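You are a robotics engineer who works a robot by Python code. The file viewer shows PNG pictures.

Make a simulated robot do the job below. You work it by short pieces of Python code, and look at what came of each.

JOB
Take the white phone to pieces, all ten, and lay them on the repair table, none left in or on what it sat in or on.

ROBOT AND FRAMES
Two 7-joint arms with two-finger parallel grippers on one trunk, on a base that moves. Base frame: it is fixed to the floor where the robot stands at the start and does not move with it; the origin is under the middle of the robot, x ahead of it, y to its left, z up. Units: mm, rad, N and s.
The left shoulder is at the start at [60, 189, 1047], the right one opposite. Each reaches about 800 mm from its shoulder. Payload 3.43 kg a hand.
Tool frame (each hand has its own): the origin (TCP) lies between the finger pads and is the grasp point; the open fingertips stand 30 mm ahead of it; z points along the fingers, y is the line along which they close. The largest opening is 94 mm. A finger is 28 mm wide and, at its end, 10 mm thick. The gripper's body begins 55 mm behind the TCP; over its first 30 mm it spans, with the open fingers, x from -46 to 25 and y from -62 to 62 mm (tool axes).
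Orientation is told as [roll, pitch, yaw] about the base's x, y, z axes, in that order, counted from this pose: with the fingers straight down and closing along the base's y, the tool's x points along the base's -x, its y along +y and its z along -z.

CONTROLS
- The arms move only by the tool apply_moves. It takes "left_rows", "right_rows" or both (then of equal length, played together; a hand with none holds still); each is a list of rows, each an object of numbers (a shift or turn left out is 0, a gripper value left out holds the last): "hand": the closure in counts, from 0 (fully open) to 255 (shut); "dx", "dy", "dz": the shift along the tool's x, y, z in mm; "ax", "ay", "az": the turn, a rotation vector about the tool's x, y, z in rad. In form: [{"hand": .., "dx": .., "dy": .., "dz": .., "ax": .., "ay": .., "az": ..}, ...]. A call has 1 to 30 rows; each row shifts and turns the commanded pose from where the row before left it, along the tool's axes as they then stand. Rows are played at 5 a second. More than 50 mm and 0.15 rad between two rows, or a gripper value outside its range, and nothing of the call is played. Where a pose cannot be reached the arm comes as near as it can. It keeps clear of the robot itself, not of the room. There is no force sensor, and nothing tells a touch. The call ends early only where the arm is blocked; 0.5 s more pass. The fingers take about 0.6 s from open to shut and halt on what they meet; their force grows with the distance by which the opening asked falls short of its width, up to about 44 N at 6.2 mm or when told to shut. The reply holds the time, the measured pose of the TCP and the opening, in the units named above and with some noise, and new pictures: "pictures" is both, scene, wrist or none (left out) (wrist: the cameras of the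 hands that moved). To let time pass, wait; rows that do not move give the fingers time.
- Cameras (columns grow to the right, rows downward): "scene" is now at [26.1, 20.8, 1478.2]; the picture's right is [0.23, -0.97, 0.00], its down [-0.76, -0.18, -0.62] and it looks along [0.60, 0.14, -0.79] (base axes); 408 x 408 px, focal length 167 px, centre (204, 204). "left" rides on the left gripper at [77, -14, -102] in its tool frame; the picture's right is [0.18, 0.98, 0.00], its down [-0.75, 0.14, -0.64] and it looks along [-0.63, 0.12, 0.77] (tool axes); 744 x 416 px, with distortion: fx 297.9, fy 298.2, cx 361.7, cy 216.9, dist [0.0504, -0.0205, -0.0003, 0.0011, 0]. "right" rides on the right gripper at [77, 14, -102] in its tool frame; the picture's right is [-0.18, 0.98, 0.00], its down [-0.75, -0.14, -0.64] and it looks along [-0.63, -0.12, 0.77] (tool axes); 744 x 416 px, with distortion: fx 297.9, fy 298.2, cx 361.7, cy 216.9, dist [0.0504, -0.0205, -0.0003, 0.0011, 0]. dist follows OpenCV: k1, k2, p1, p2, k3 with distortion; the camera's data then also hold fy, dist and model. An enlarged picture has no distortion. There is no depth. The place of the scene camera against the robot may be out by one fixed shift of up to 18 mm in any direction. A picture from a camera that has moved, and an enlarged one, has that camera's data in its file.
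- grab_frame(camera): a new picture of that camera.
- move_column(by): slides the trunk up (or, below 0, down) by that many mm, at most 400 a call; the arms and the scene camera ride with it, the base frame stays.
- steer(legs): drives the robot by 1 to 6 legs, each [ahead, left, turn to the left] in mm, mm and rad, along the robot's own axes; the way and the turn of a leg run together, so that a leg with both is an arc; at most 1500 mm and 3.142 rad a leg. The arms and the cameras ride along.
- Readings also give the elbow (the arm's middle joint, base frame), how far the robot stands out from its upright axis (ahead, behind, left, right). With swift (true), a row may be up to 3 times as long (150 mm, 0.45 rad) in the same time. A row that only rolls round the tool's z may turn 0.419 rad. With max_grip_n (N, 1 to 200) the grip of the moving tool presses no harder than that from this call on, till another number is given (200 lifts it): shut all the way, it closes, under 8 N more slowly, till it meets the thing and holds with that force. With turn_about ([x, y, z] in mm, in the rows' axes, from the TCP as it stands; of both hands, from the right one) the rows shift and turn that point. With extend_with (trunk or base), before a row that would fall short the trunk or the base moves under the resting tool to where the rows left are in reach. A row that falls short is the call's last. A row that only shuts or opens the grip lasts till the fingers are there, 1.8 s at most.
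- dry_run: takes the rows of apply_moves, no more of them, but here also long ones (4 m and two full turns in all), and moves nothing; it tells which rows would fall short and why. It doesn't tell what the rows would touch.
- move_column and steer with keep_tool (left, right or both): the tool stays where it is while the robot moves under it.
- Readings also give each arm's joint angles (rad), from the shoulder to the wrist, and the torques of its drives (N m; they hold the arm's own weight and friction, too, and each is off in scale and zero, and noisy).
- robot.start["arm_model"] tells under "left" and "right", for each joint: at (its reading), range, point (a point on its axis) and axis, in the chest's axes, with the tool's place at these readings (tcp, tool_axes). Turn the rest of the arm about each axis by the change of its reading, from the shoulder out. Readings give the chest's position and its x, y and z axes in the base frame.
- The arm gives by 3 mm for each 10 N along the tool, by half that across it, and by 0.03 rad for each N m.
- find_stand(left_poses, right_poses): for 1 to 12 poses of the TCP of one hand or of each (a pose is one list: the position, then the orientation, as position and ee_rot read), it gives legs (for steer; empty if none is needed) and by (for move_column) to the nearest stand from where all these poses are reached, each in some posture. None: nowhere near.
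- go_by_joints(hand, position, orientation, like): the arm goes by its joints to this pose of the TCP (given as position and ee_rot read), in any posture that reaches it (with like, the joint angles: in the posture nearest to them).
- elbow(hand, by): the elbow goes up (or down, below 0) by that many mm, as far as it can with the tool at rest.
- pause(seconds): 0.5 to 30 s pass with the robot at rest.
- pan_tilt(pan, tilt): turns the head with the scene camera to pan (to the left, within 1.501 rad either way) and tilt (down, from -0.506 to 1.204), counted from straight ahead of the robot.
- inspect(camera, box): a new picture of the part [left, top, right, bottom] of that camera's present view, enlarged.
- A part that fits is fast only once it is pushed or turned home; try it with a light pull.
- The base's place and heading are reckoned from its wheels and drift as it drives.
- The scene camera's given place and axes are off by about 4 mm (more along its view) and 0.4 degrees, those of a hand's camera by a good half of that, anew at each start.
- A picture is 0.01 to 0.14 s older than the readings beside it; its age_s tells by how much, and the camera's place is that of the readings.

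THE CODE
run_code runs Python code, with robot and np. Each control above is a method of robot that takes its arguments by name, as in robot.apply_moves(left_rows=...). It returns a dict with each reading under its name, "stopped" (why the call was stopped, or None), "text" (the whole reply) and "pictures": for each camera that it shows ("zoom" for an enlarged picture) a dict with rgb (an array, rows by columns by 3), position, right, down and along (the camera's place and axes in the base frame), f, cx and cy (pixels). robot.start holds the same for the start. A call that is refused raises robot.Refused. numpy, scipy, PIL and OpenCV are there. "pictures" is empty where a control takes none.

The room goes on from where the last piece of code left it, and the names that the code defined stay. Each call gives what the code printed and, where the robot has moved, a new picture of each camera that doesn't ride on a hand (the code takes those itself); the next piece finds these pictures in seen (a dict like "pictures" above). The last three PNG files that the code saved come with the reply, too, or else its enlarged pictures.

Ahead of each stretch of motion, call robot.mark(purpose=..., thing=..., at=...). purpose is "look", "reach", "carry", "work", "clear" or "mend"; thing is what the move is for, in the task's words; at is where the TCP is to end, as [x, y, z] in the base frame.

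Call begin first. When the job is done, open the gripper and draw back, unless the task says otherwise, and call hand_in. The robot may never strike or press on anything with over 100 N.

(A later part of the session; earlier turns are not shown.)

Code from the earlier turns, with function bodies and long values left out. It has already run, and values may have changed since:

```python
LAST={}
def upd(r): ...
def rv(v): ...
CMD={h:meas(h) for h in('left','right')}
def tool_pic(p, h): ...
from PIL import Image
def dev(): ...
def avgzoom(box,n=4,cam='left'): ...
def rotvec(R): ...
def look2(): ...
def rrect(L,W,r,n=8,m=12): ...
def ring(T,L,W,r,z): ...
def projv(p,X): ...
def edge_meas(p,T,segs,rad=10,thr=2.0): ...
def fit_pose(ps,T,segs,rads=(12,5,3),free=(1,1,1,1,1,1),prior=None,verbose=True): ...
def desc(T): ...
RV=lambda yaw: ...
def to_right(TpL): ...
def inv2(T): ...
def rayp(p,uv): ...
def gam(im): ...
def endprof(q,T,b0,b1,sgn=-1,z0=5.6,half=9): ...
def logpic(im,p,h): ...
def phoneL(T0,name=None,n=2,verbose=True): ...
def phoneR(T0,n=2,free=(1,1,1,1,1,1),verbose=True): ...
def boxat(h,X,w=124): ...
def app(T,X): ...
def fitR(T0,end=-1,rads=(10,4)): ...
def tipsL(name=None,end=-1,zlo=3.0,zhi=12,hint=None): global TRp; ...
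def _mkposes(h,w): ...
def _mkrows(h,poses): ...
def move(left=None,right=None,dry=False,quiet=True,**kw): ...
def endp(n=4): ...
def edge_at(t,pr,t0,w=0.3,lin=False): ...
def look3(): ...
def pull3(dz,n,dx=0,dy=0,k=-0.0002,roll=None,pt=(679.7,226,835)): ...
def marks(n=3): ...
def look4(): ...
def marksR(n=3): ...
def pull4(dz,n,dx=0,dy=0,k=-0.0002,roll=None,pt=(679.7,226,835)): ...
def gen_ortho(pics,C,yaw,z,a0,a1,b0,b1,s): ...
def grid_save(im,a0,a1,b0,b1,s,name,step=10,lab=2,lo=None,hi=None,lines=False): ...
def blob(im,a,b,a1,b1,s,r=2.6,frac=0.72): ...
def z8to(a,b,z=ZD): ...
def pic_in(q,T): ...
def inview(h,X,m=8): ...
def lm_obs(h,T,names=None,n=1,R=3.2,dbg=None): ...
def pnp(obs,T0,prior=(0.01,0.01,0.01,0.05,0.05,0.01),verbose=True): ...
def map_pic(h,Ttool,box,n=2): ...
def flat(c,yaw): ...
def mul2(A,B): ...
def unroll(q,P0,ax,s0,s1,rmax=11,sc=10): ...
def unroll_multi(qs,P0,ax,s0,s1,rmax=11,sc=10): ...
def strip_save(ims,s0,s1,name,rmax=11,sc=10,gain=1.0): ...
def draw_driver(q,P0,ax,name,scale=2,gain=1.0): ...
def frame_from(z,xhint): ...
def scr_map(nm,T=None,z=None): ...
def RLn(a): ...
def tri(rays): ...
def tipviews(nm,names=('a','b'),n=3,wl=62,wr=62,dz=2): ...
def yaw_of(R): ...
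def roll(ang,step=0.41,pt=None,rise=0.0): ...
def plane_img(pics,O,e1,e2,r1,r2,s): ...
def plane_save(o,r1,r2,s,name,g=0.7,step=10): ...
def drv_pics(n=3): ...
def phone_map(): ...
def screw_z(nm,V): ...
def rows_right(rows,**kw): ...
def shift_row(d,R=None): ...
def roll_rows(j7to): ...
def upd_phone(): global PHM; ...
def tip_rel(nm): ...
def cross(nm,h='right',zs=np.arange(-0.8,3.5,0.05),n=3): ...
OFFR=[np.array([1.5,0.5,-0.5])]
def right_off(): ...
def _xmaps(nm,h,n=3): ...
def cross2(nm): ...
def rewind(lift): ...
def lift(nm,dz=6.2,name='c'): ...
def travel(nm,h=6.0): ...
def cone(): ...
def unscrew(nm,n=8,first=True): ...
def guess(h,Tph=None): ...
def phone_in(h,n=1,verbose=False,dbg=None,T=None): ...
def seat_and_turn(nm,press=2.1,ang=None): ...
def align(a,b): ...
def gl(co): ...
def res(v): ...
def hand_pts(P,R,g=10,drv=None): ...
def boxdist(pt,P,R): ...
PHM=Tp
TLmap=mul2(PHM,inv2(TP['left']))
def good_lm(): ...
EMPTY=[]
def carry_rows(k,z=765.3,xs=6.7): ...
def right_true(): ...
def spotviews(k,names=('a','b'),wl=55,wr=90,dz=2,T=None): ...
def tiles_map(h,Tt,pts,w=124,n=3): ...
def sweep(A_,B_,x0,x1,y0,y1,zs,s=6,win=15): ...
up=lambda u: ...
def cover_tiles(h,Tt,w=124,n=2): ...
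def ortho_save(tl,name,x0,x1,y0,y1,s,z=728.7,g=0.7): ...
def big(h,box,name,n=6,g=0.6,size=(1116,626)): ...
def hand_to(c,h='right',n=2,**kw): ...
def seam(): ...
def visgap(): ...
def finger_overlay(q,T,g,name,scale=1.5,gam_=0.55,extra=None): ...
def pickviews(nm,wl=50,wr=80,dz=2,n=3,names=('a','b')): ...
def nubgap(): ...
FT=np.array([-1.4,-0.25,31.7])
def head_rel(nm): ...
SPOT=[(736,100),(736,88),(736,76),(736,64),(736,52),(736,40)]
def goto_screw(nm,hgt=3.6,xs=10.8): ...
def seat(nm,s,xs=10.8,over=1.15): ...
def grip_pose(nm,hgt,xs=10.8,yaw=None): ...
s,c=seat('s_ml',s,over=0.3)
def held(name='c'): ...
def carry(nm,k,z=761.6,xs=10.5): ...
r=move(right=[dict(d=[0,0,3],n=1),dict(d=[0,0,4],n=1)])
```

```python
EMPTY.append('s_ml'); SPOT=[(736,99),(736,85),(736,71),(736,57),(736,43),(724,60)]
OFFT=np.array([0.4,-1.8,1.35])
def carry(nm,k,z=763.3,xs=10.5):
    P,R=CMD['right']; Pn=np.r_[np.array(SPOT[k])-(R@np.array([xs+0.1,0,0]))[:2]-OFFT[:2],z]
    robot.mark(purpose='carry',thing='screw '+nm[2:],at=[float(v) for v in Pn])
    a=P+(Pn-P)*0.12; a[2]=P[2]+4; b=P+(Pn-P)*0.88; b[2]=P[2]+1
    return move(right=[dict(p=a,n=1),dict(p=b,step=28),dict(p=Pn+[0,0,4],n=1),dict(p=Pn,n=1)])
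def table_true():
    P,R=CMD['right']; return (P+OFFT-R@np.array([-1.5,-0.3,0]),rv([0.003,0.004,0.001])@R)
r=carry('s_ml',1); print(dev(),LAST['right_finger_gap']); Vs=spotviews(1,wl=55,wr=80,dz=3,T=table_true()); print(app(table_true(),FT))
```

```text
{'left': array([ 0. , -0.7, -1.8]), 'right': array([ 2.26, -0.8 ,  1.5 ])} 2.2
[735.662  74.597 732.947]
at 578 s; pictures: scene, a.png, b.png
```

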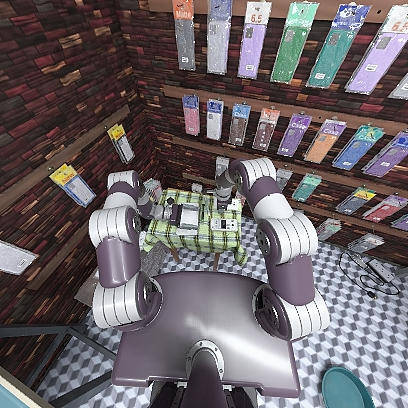

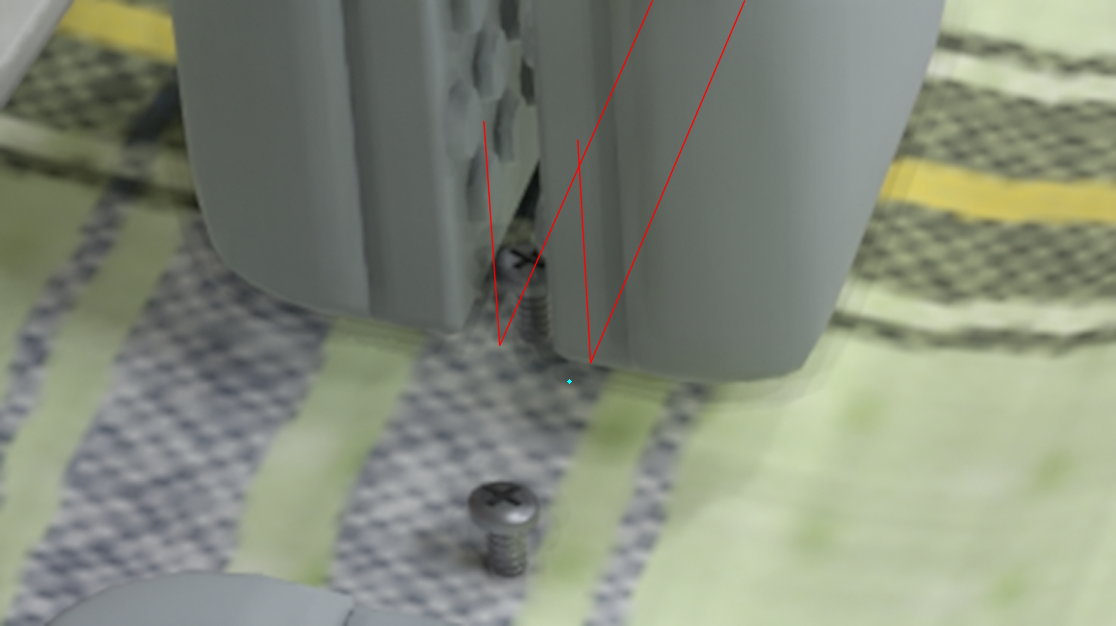

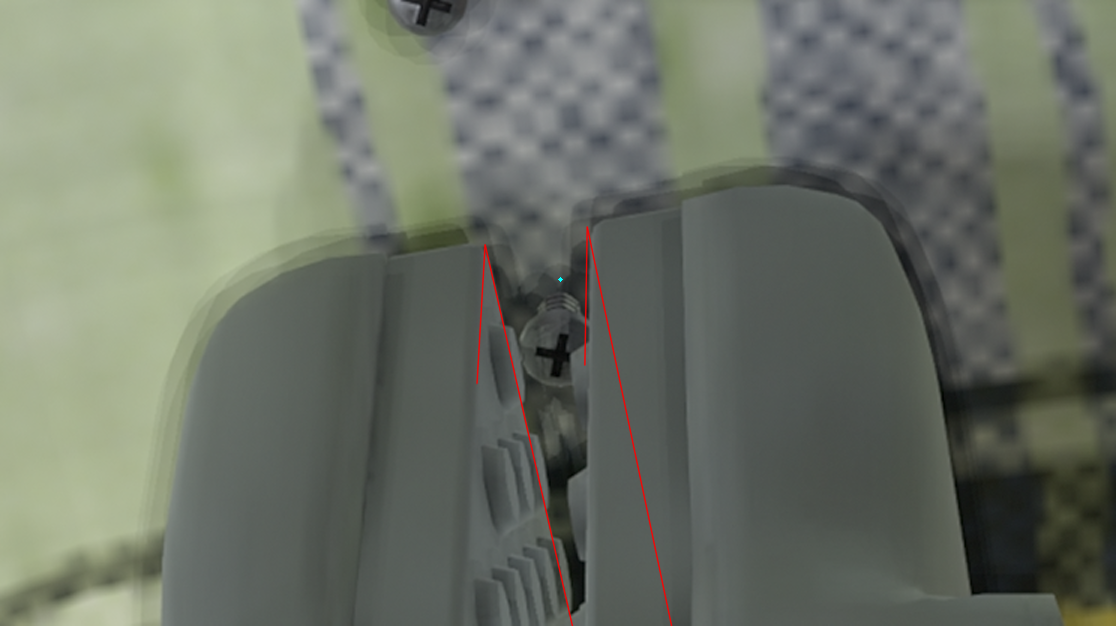

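```python
def release(k,dz=-0.9,name='c'):
    r=move(right=[dict(d=[0,0,dz],n=1),dict(n=1),dict(gap=7.7,n=2)])
    T=table_true(); ims=[map_pic(h,Tt,boxat(h,app(inv2(Tt),np.r_[SPOT[k],731]),w=w),3)['rgb'] for h,Tt,w in (('left',TLmap,70),('right',T,100))]
    Image.fromarray(np.clip(255*(np.hstack(ims)/255)**0.7,0,255).astype(np.uint8)).save(name+'.png'); print('released',LAST['right_finger_gap'])
release(1)
s,c=goto_screw('s_bl'); Vv=pickviews('s_bl',wl=45,wr=70,dz=2)
```

```text
released 8.8
s_bl [10.18 -0.45  3.51] {'z': 1.2, 'ab': [0.14, 0.16], 'ang': 30, 'score': 1.34, 'sl': 0.96} {'right': 3, 'left': 6} gap 8.8 [ 0.996 -2.406  0.982]
s_bl hole from the fingertips centre [10.32 -0.61  3.51] gap 8.8 {'right': 3, 'left': 6}
at 581 s; pictures: scene, c.png, a.png, b.png
```

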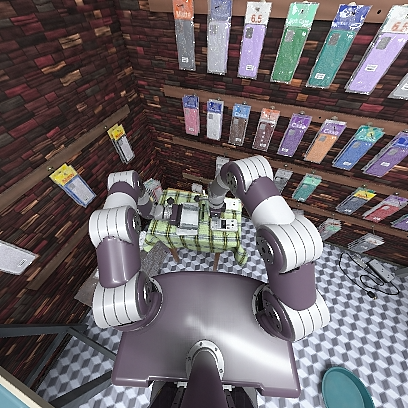

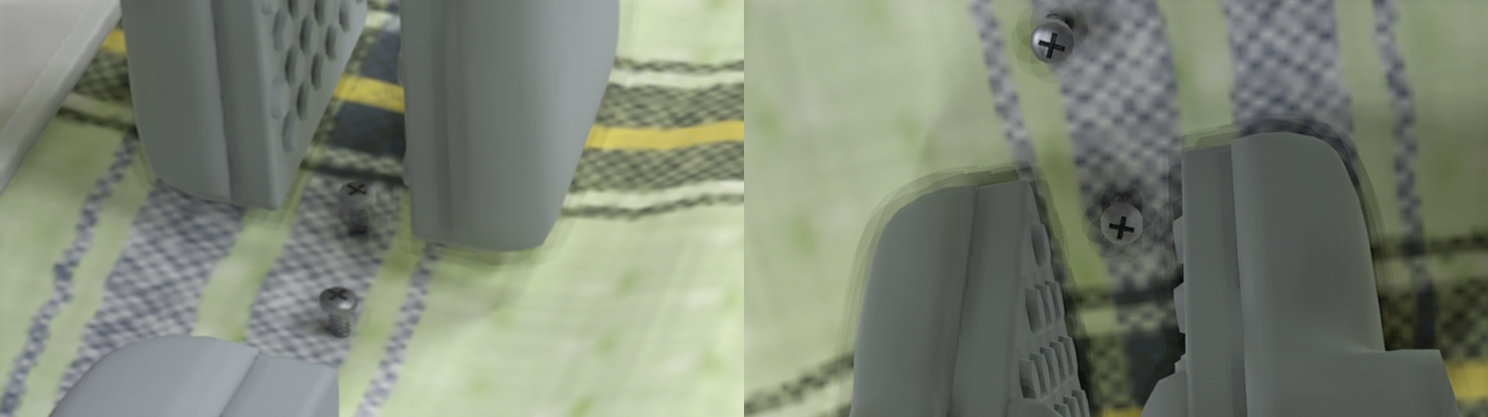

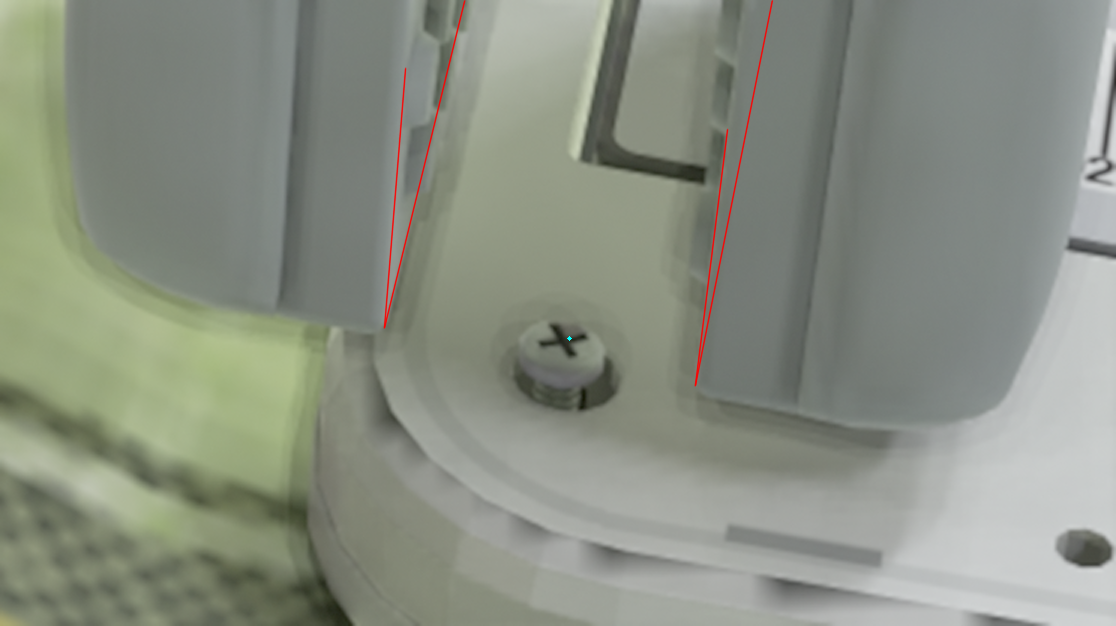

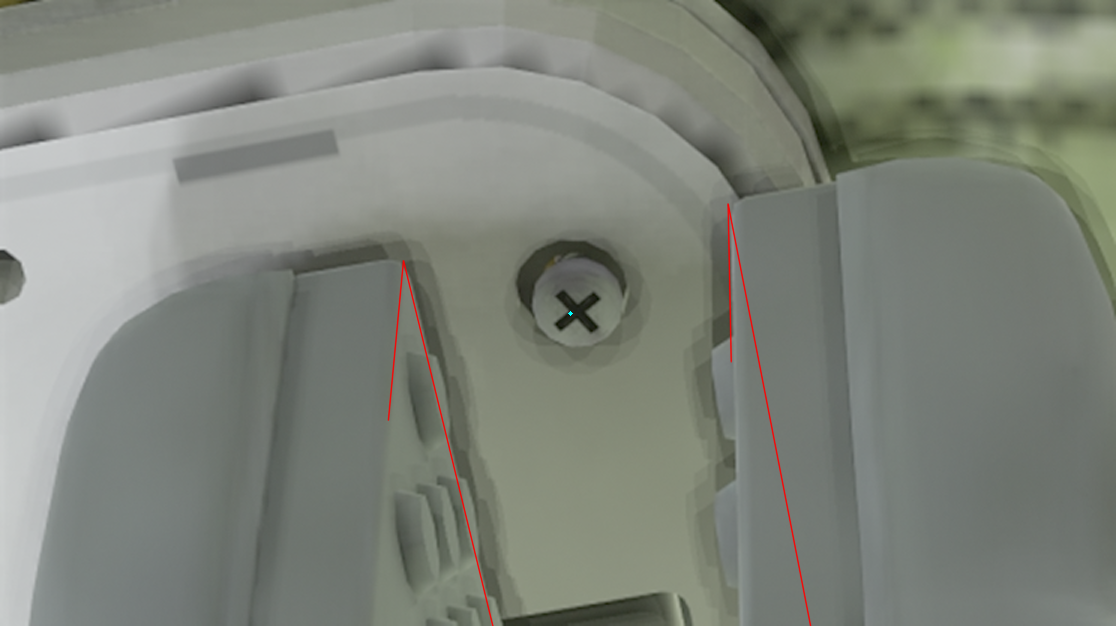

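```python
def pinch(nm,code=250):
    g=hand_to(code,n=2); ng=nubgap(); print('  pinch',g,ng)
    if ng>2.45:
        r=robot.apply_moves(right_rows=[dict(hand=238.),dict(),dict(hand=250.),dict(),dict()]); upd(r); print('  again',LAST['right_finger_gap'],nubgap())
    upd_phone(); phone_in('right')
s,c=seat('s_bl',s,xs=10.3,over=0.5)
if -0.7<s[2]<0.45 and abs(s[1])<0.8 and 8<s[0]<12.3: pinch('s_bl')
Vv=pickviews('s_bl',wl=45,wr=70,dz=2)
```

```text
seated [10.23 -0.14  0.73] {'z': 1.46, 'ab': [0.01, 0.2], 'ang': 30, 'score': 1.37, 'sl': 0.95} deck moved [ 0.17  0.08 -0.67]
s_bl hole from the fingertips centre [10.24 -0.34  0.73] gap 8.8 {'right': 3, 'left': 6}
at 582 s; pictures: scene, a.png, b.png
```

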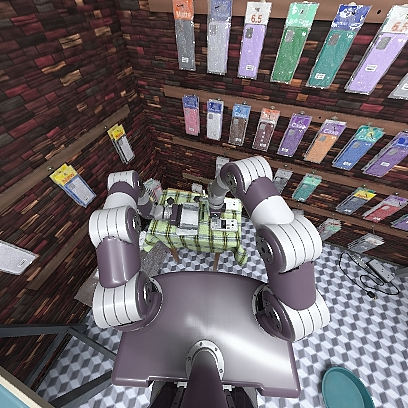

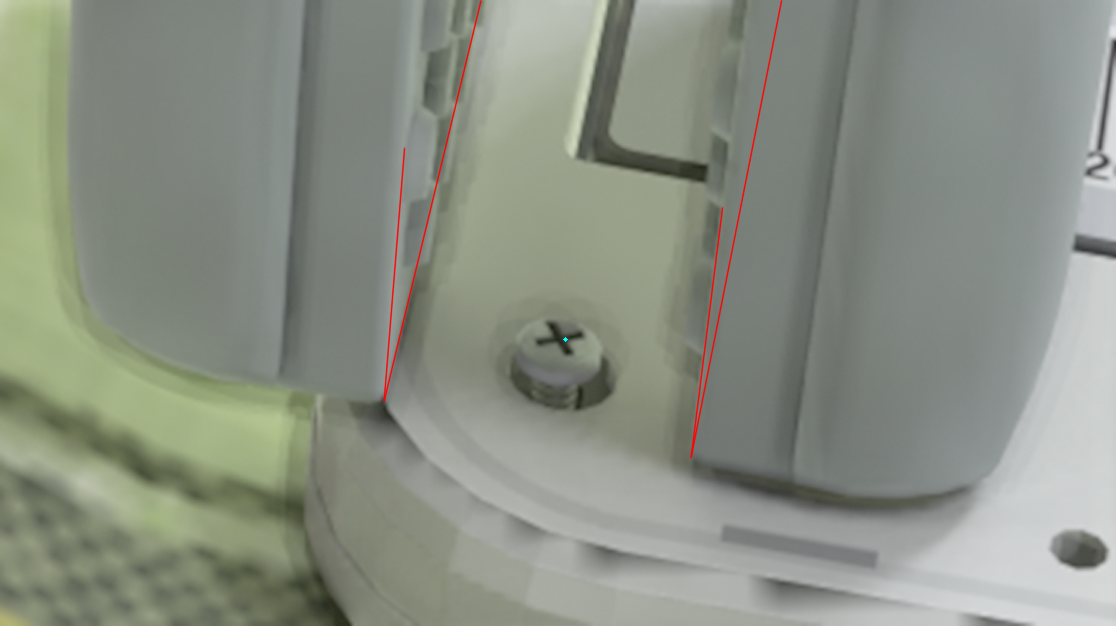

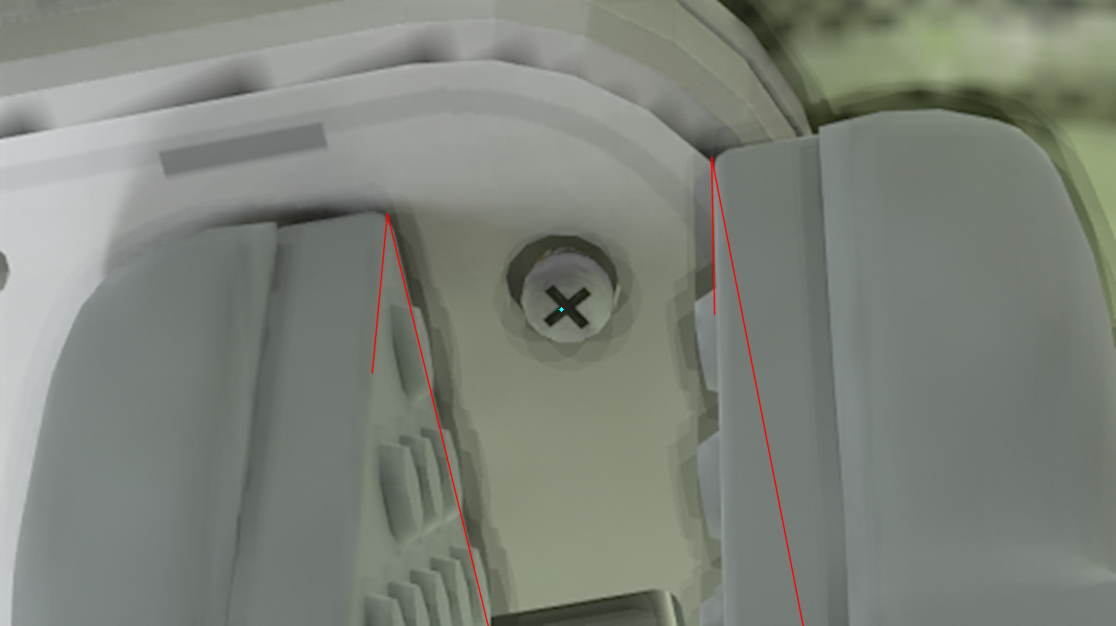

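```python
pinch('s_bl'); Vv=pickviews('s_bl',wl=45,wr=70,dz=2,names=('a',None))
robot.mark(purpose='carry',thing='screw bl',at=[736,62,763.3])
r=move(right=[dict(d=[0,0,3],n=1),dict(d=[0,0,4],n=1)]); upd_phone(); phone_in('right'); held('c'); Vv=pickviews('s_bl',wl=45,wr=70,dz=4,names=(None,'b'))
```

```text
pinch 2.1 1.76
s_bl hole from the fingertips centre [9.76 0.   0.47] gap 2.1 {'right': 3, 'left': 6}
s_bl hole from the fingertips centre [9.58 0.6  6.21] gap 2.1 {'right': 3, 'left': 6}
at 583 s; pictures: scene, a.png, c.png, b.png
```

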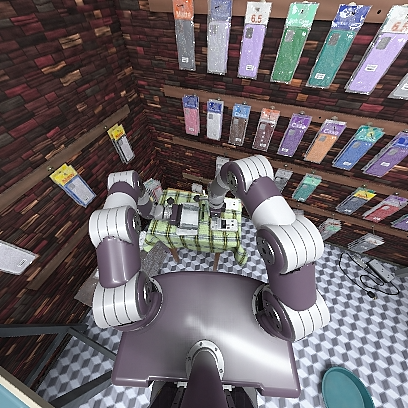

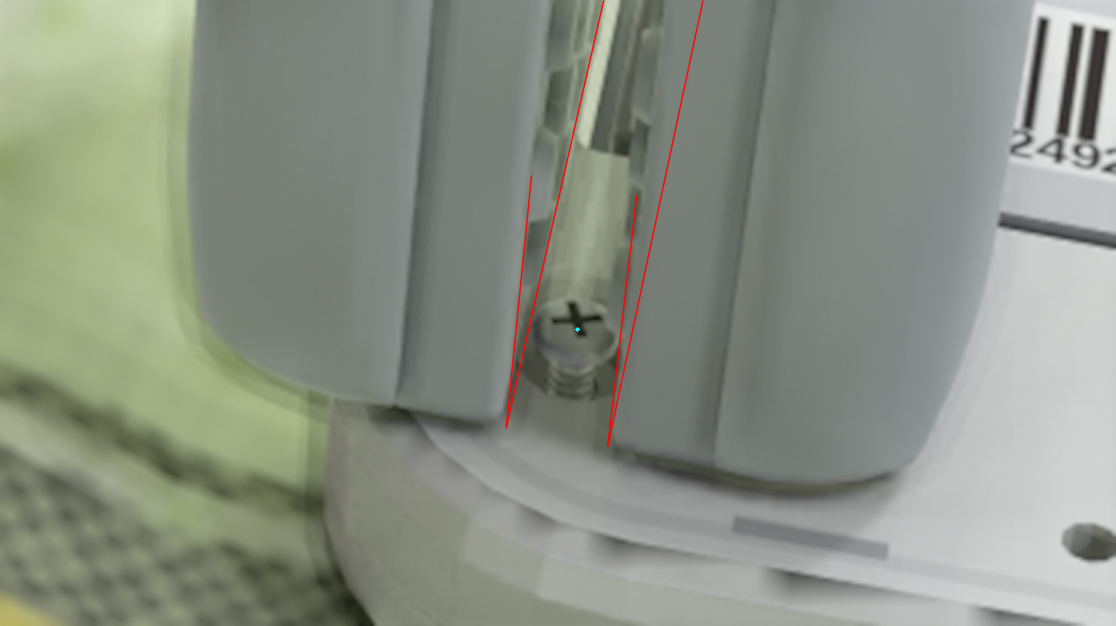

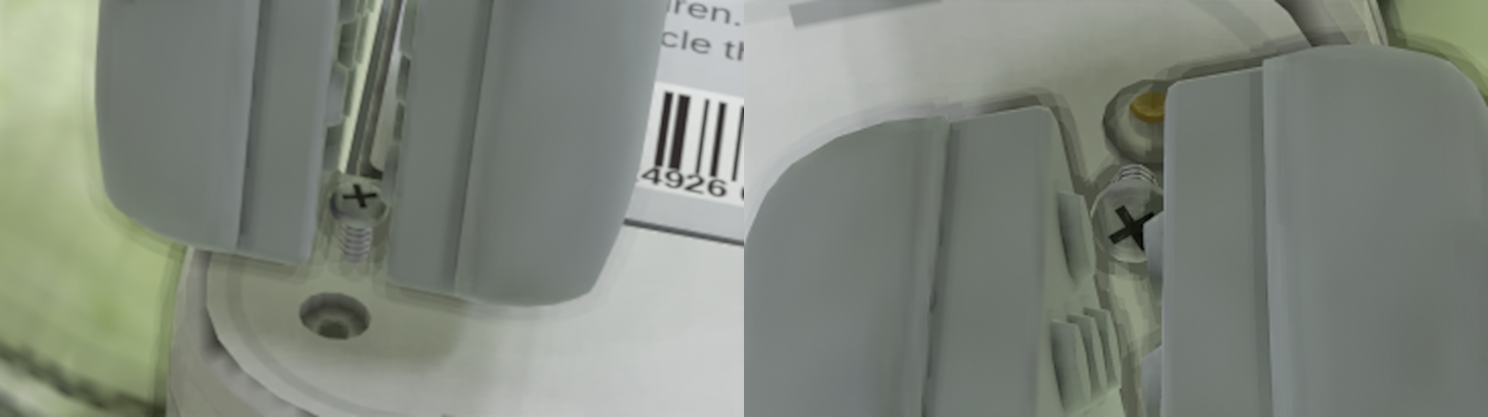

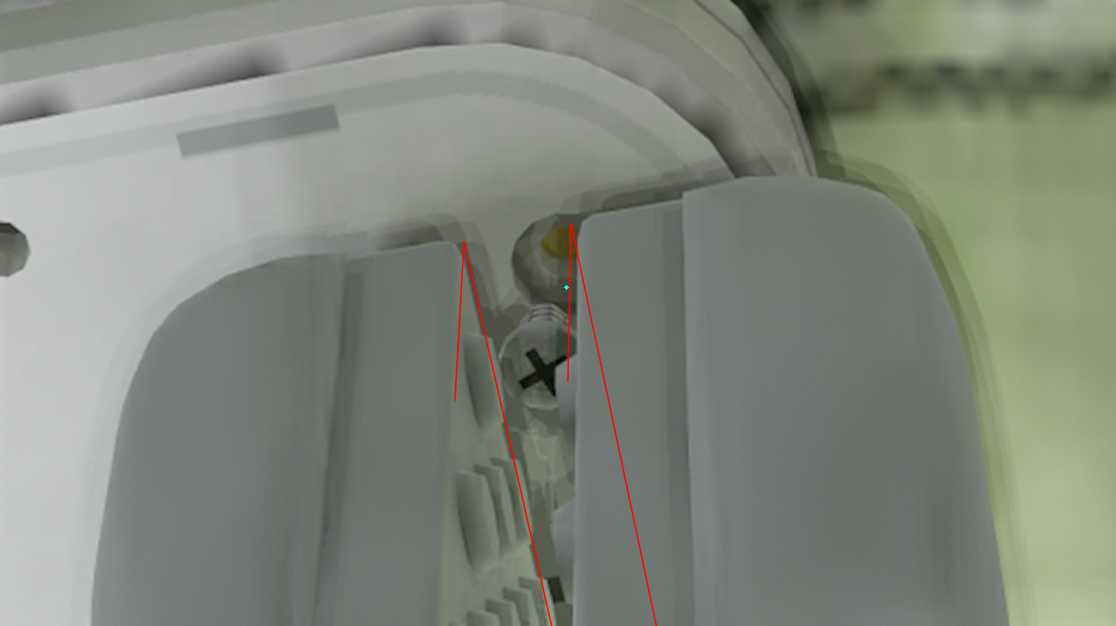

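```python
import inspect as _i
EMPTY.append('s_bl'); r=carry('s_bl',2); print(LAST['right_finger_gap'], dev())
o=spotviews(2,T=table_true())
```

```text
2.1 {'left': array([-0.1, -0.7, -1.8]), 'right': array([-0.16, -2.4 ,  0.  ])}
at 585 s; pictures: scene, a.png, b.png
```

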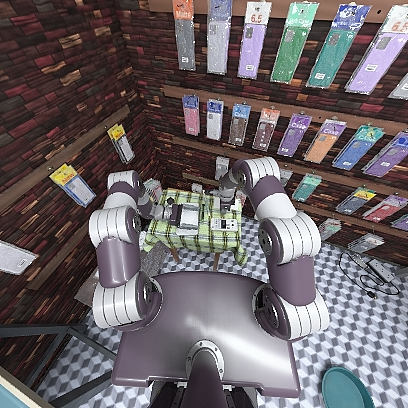

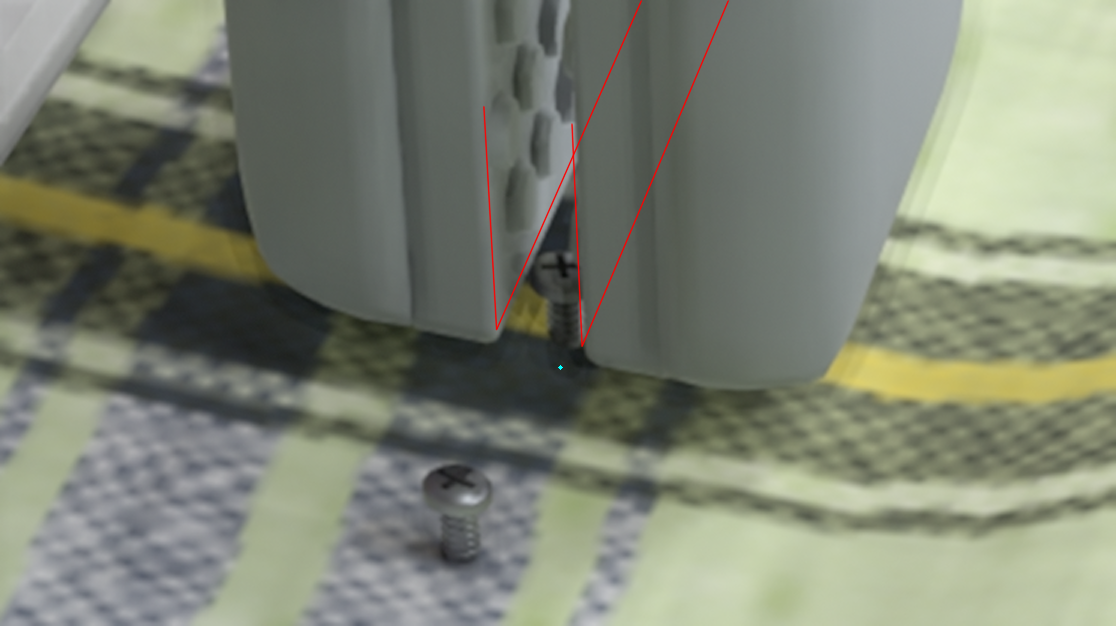

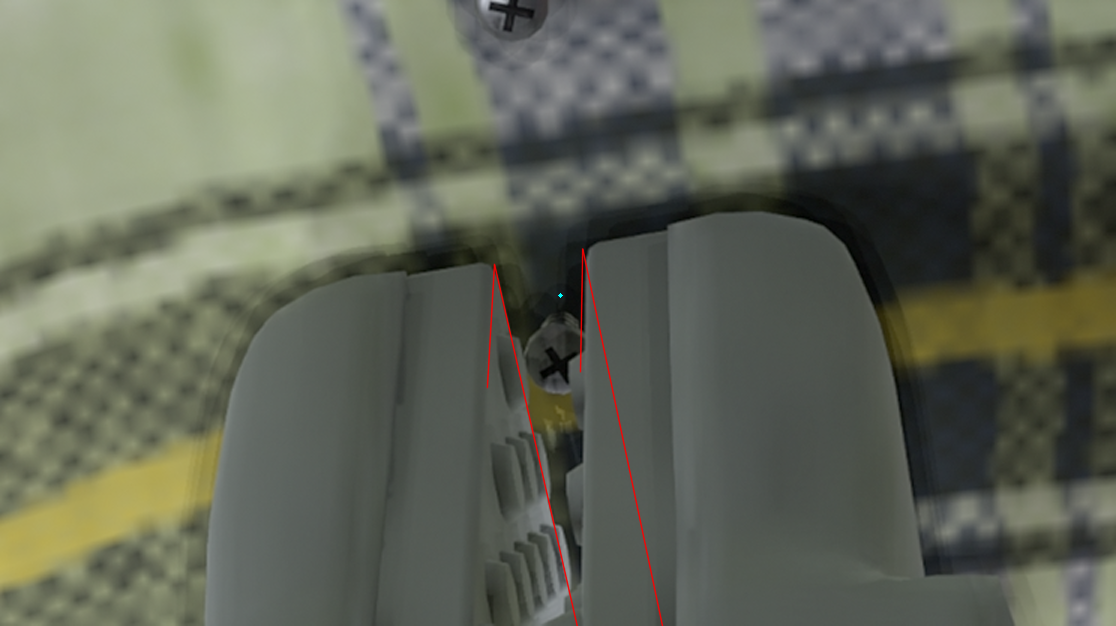

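```python
release(2)
```

```text
released 8.5
at 586 s; pictures: scene, c.png
```

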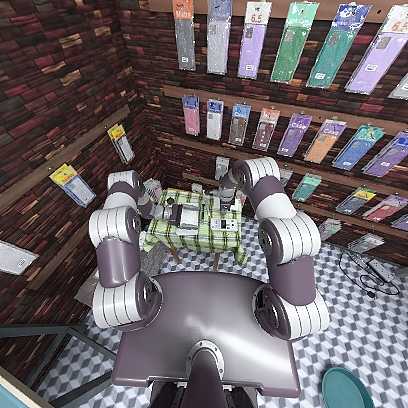

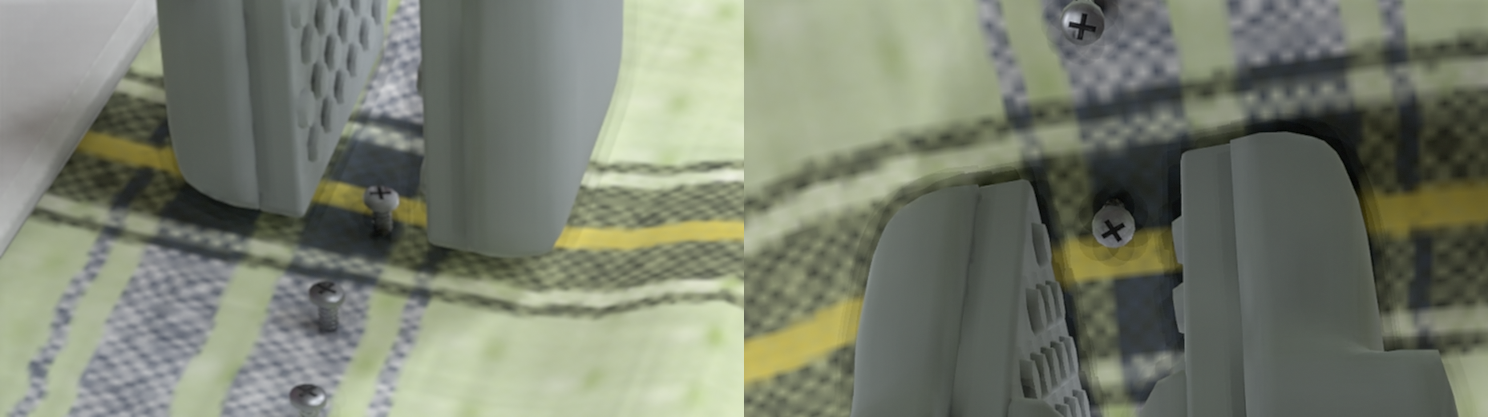

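```python
s,c=goto_screw('s_br'); V=pickviews('s_br')
```

```text
s_br [10.06 -0.31  3.1 ] {'z': 0.5, 'ab': [0.33, 0.23], 'ang': 87, 'score': 1.25, 'sl': 0.77} {'right': 4, 'left': 8} gap 8.5 [ 0.654 -2.627  0.479]
s_br hole from the fingertips centre [10.39 -0.54  3.09] gap 8.5 {'right': 4, 'left': 8}
at 587 s; pictures: scene, a.png, b.png
```

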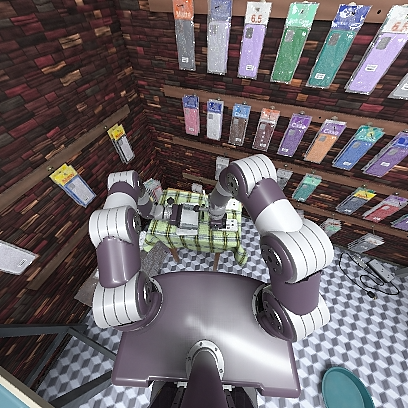

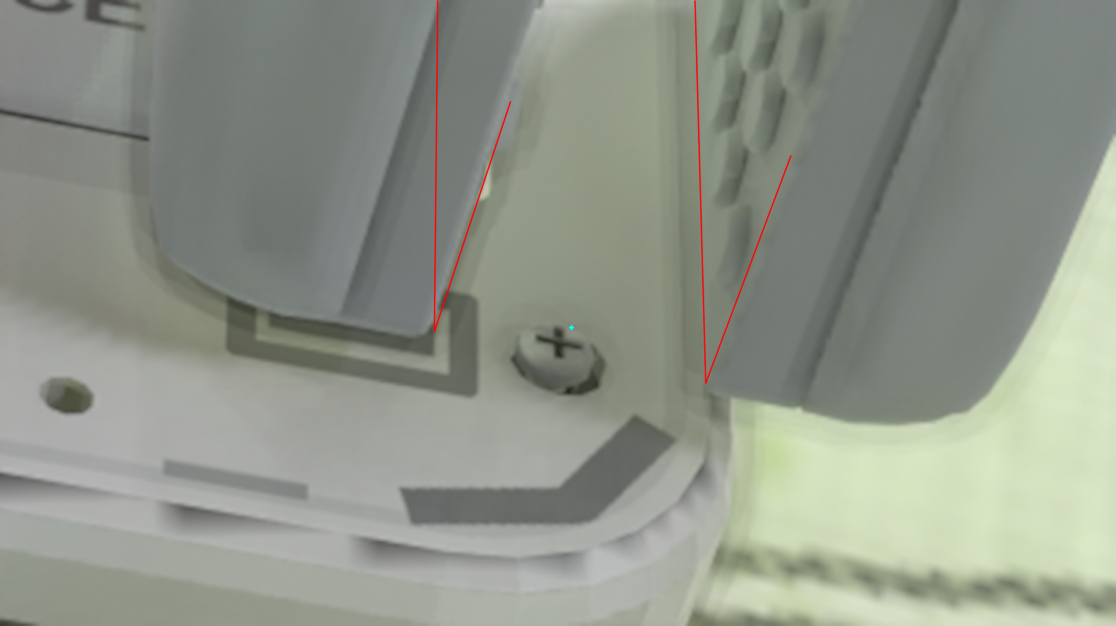

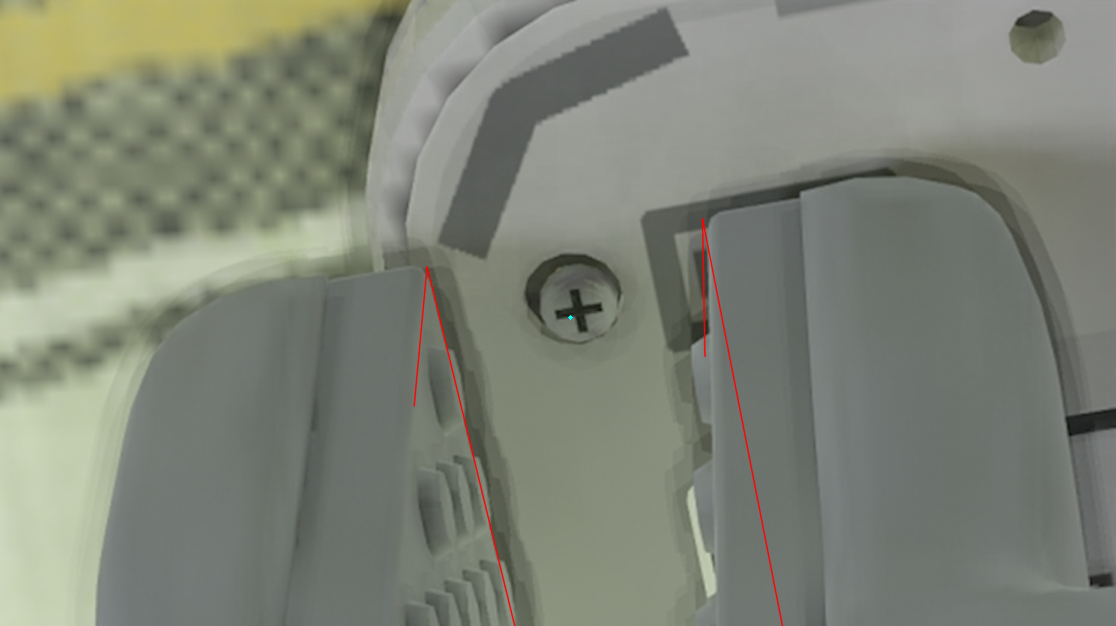

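```python
for i in range(3): print(cross2('s_br'))
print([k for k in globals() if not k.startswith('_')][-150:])
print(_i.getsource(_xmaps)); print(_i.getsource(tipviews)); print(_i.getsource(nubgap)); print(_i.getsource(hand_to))
```

```text
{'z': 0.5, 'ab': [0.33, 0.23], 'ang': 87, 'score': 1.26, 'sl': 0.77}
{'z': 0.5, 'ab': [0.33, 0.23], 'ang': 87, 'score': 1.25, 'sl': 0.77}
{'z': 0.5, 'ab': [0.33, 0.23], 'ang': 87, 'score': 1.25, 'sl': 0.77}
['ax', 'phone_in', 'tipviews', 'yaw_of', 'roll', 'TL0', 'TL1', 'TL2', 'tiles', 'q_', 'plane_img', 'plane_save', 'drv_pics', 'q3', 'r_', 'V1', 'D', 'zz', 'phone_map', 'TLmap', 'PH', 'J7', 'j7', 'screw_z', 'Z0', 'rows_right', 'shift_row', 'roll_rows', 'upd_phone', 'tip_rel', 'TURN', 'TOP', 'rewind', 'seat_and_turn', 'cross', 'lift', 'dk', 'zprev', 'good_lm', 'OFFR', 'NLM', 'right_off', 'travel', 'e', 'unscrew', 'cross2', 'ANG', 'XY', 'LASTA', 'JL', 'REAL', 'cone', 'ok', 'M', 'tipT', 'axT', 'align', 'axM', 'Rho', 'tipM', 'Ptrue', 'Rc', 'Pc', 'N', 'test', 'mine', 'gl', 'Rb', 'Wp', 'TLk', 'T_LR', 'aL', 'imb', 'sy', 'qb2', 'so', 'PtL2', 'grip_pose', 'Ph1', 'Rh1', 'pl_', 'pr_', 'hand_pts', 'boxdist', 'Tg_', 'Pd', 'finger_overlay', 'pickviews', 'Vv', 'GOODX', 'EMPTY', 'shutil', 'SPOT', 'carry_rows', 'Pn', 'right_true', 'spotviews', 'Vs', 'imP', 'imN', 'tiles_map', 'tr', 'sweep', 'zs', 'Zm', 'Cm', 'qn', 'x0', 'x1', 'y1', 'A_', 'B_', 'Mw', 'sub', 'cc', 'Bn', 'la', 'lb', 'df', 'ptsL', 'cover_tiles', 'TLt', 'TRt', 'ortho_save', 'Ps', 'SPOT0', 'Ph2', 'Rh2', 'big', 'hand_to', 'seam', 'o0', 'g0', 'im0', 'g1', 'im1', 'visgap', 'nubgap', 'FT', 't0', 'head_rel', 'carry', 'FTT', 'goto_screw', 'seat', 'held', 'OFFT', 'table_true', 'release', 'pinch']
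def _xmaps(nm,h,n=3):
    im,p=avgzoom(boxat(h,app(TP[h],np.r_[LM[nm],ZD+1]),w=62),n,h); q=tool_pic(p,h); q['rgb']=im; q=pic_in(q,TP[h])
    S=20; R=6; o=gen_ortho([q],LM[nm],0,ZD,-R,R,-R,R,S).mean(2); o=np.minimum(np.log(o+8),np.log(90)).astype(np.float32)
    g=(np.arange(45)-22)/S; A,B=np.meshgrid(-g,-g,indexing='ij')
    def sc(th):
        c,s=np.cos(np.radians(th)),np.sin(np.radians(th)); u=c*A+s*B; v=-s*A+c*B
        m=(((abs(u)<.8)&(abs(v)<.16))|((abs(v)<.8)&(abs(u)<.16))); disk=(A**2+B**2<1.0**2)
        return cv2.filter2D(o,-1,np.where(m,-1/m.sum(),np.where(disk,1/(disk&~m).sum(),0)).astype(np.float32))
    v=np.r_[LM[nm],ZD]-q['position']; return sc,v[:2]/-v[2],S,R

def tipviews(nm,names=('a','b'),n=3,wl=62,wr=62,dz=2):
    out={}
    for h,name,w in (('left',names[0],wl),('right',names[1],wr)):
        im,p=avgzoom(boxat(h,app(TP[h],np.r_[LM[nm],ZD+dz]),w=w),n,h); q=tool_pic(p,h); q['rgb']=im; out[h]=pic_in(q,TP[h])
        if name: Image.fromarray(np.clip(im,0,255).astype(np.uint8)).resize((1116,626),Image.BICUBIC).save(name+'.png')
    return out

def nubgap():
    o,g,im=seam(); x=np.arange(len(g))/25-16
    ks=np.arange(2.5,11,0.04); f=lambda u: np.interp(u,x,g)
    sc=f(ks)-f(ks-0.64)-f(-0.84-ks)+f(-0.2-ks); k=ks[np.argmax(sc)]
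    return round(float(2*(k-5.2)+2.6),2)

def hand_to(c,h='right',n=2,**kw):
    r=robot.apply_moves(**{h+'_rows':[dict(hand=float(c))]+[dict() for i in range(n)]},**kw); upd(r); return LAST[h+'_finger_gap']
at 587 s; pictures: 7700_zoom.png, 7701_zoom.png, 7702_zoom.png
```

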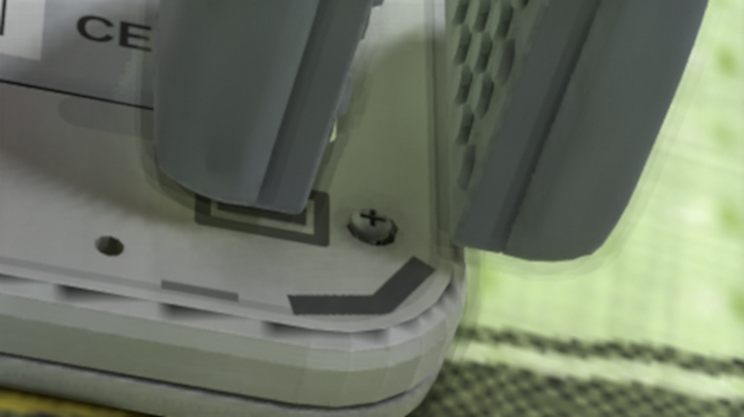

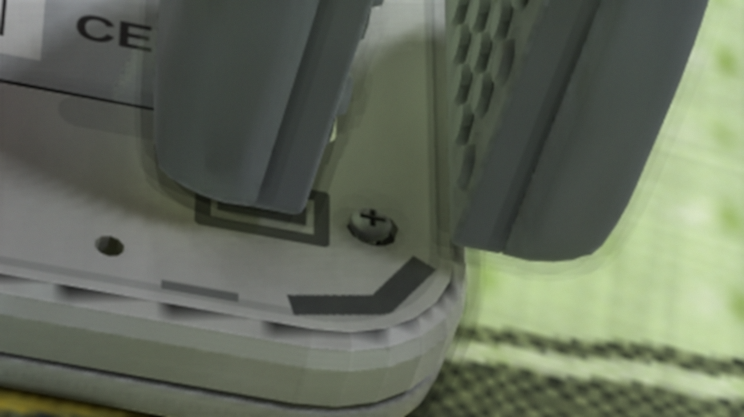

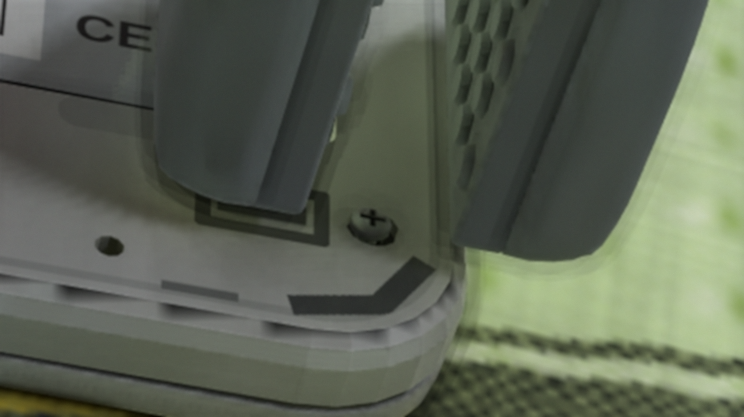

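```python
s,c=seat('s_br',s,xs=10.3,over=0.9); V=pickviews('s_br')
```

```text
seated [10.35  0.15  0.77] {'z': 1.4, 'ab': [0.29, 0.34], 'ang': 3, 'score': 1.24, 'sl': 0.74} deck moved [-0.08  0.16 -0.95]
s_br hole from the fingertips centre [10.64 -0.19  0.78] gap 8.5 {'right': 4, 'left': 8}
at 588 s; pictures: scene, a.png, b.png
```

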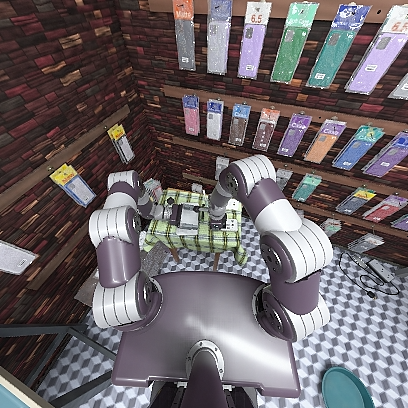

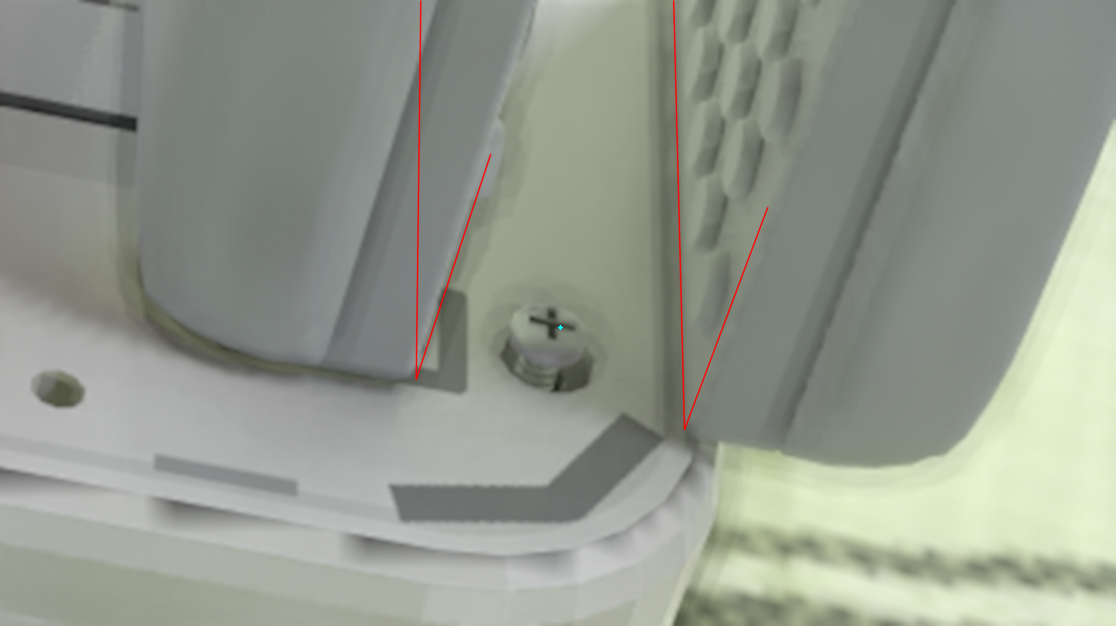

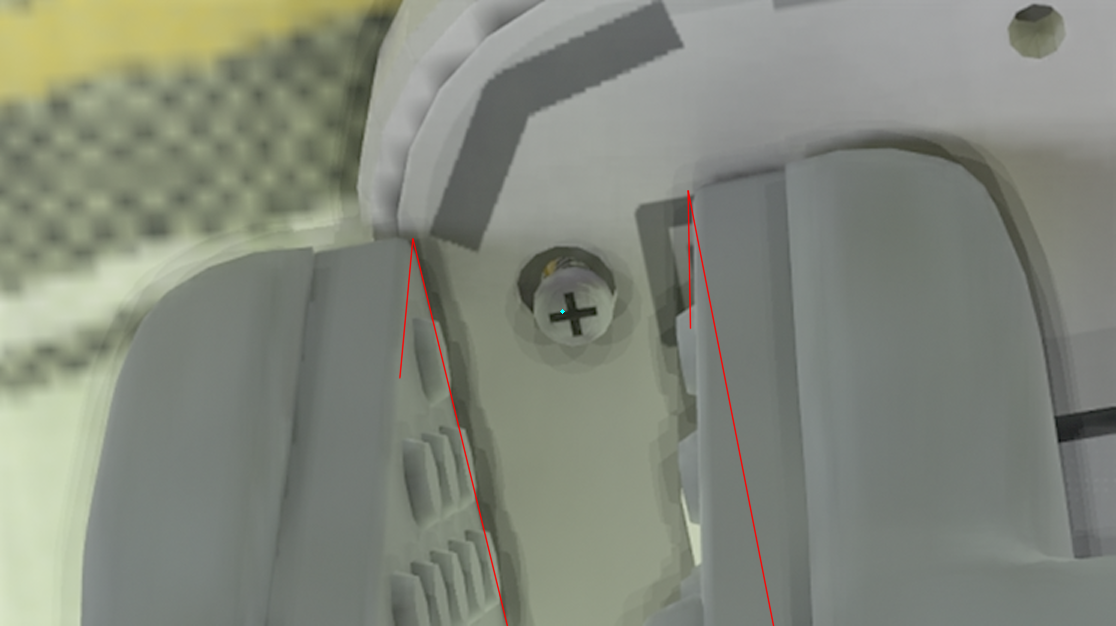

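```python
robot.mark(purpose='work',thing='screw br: pinch and lift out',at=[float(v) for v in CMD['right'][0]+[0,0,7]])
pinch('s_br'); V=pickviews('s_br')
```

```text
pinch 2.0 1.76
s_br hole from the fingertips centre [11.02  0.11  0.79] gap 2.0 {'right': 4, 'left': 8}
at 589 s; pictures: scene, a.png, b.png
```

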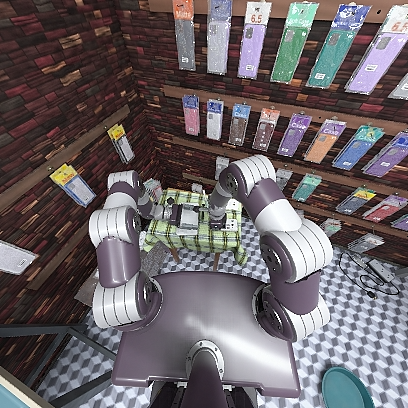

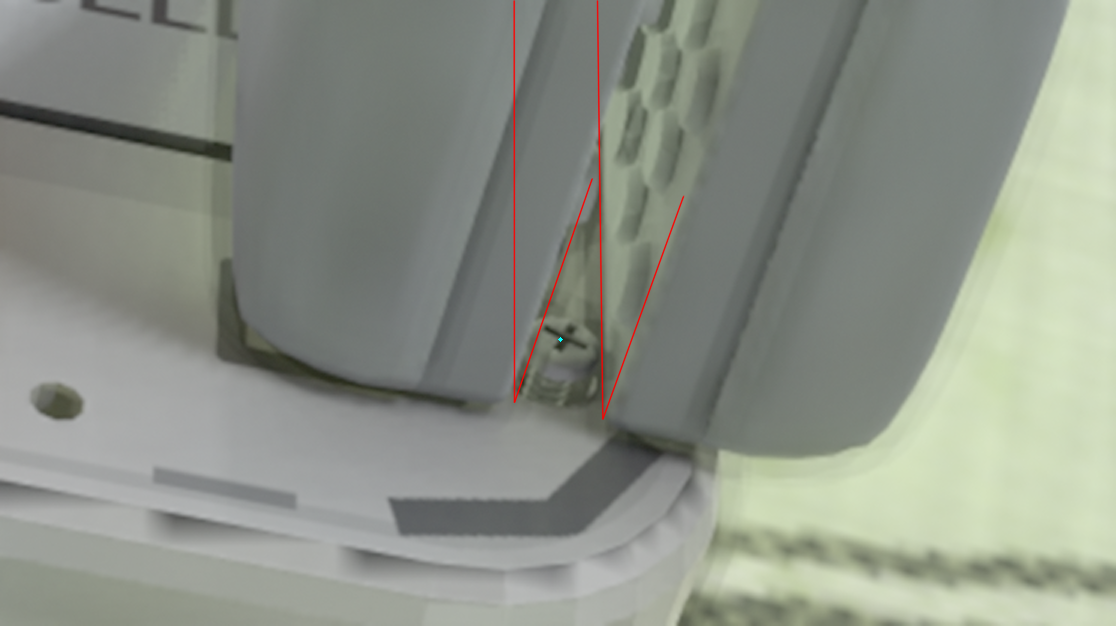

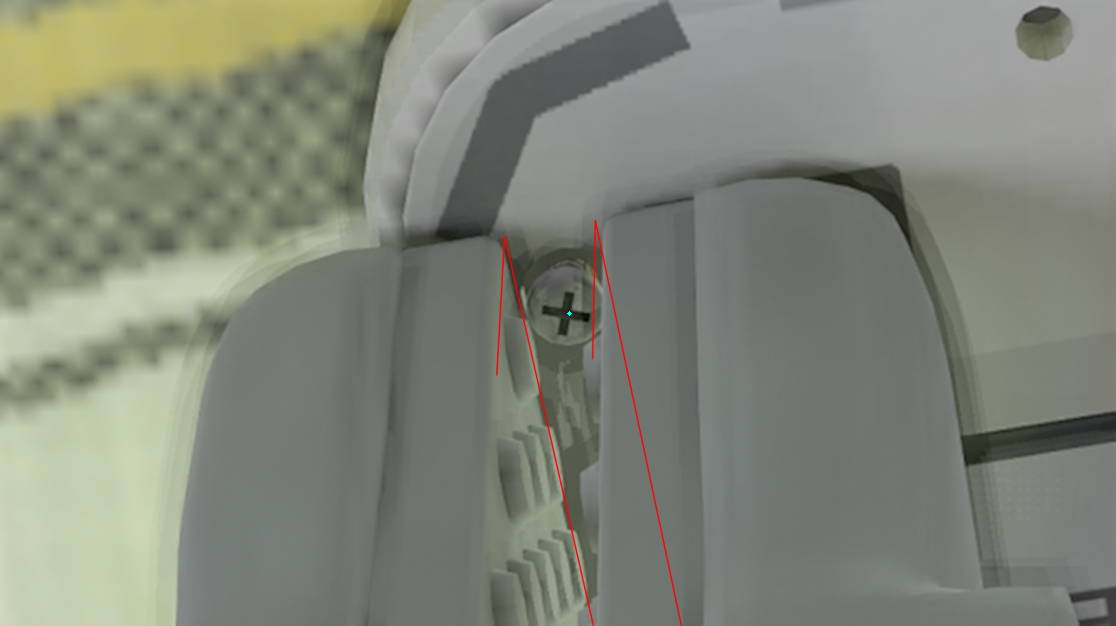

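```python
move(right=[dict(d=[0,0,3],n=1),dict(d=[0,0,4],n=1)]); print(LAST['right_finger_gap']); held('c'); upd_phone(); print(PHM[0],rotvec(PHM[1]))
```

```text
2.0
[660.474  58.251 729.609] [-0.013  0.007 -1.6  ]
at 590 s; pictures: scene, c.png
```

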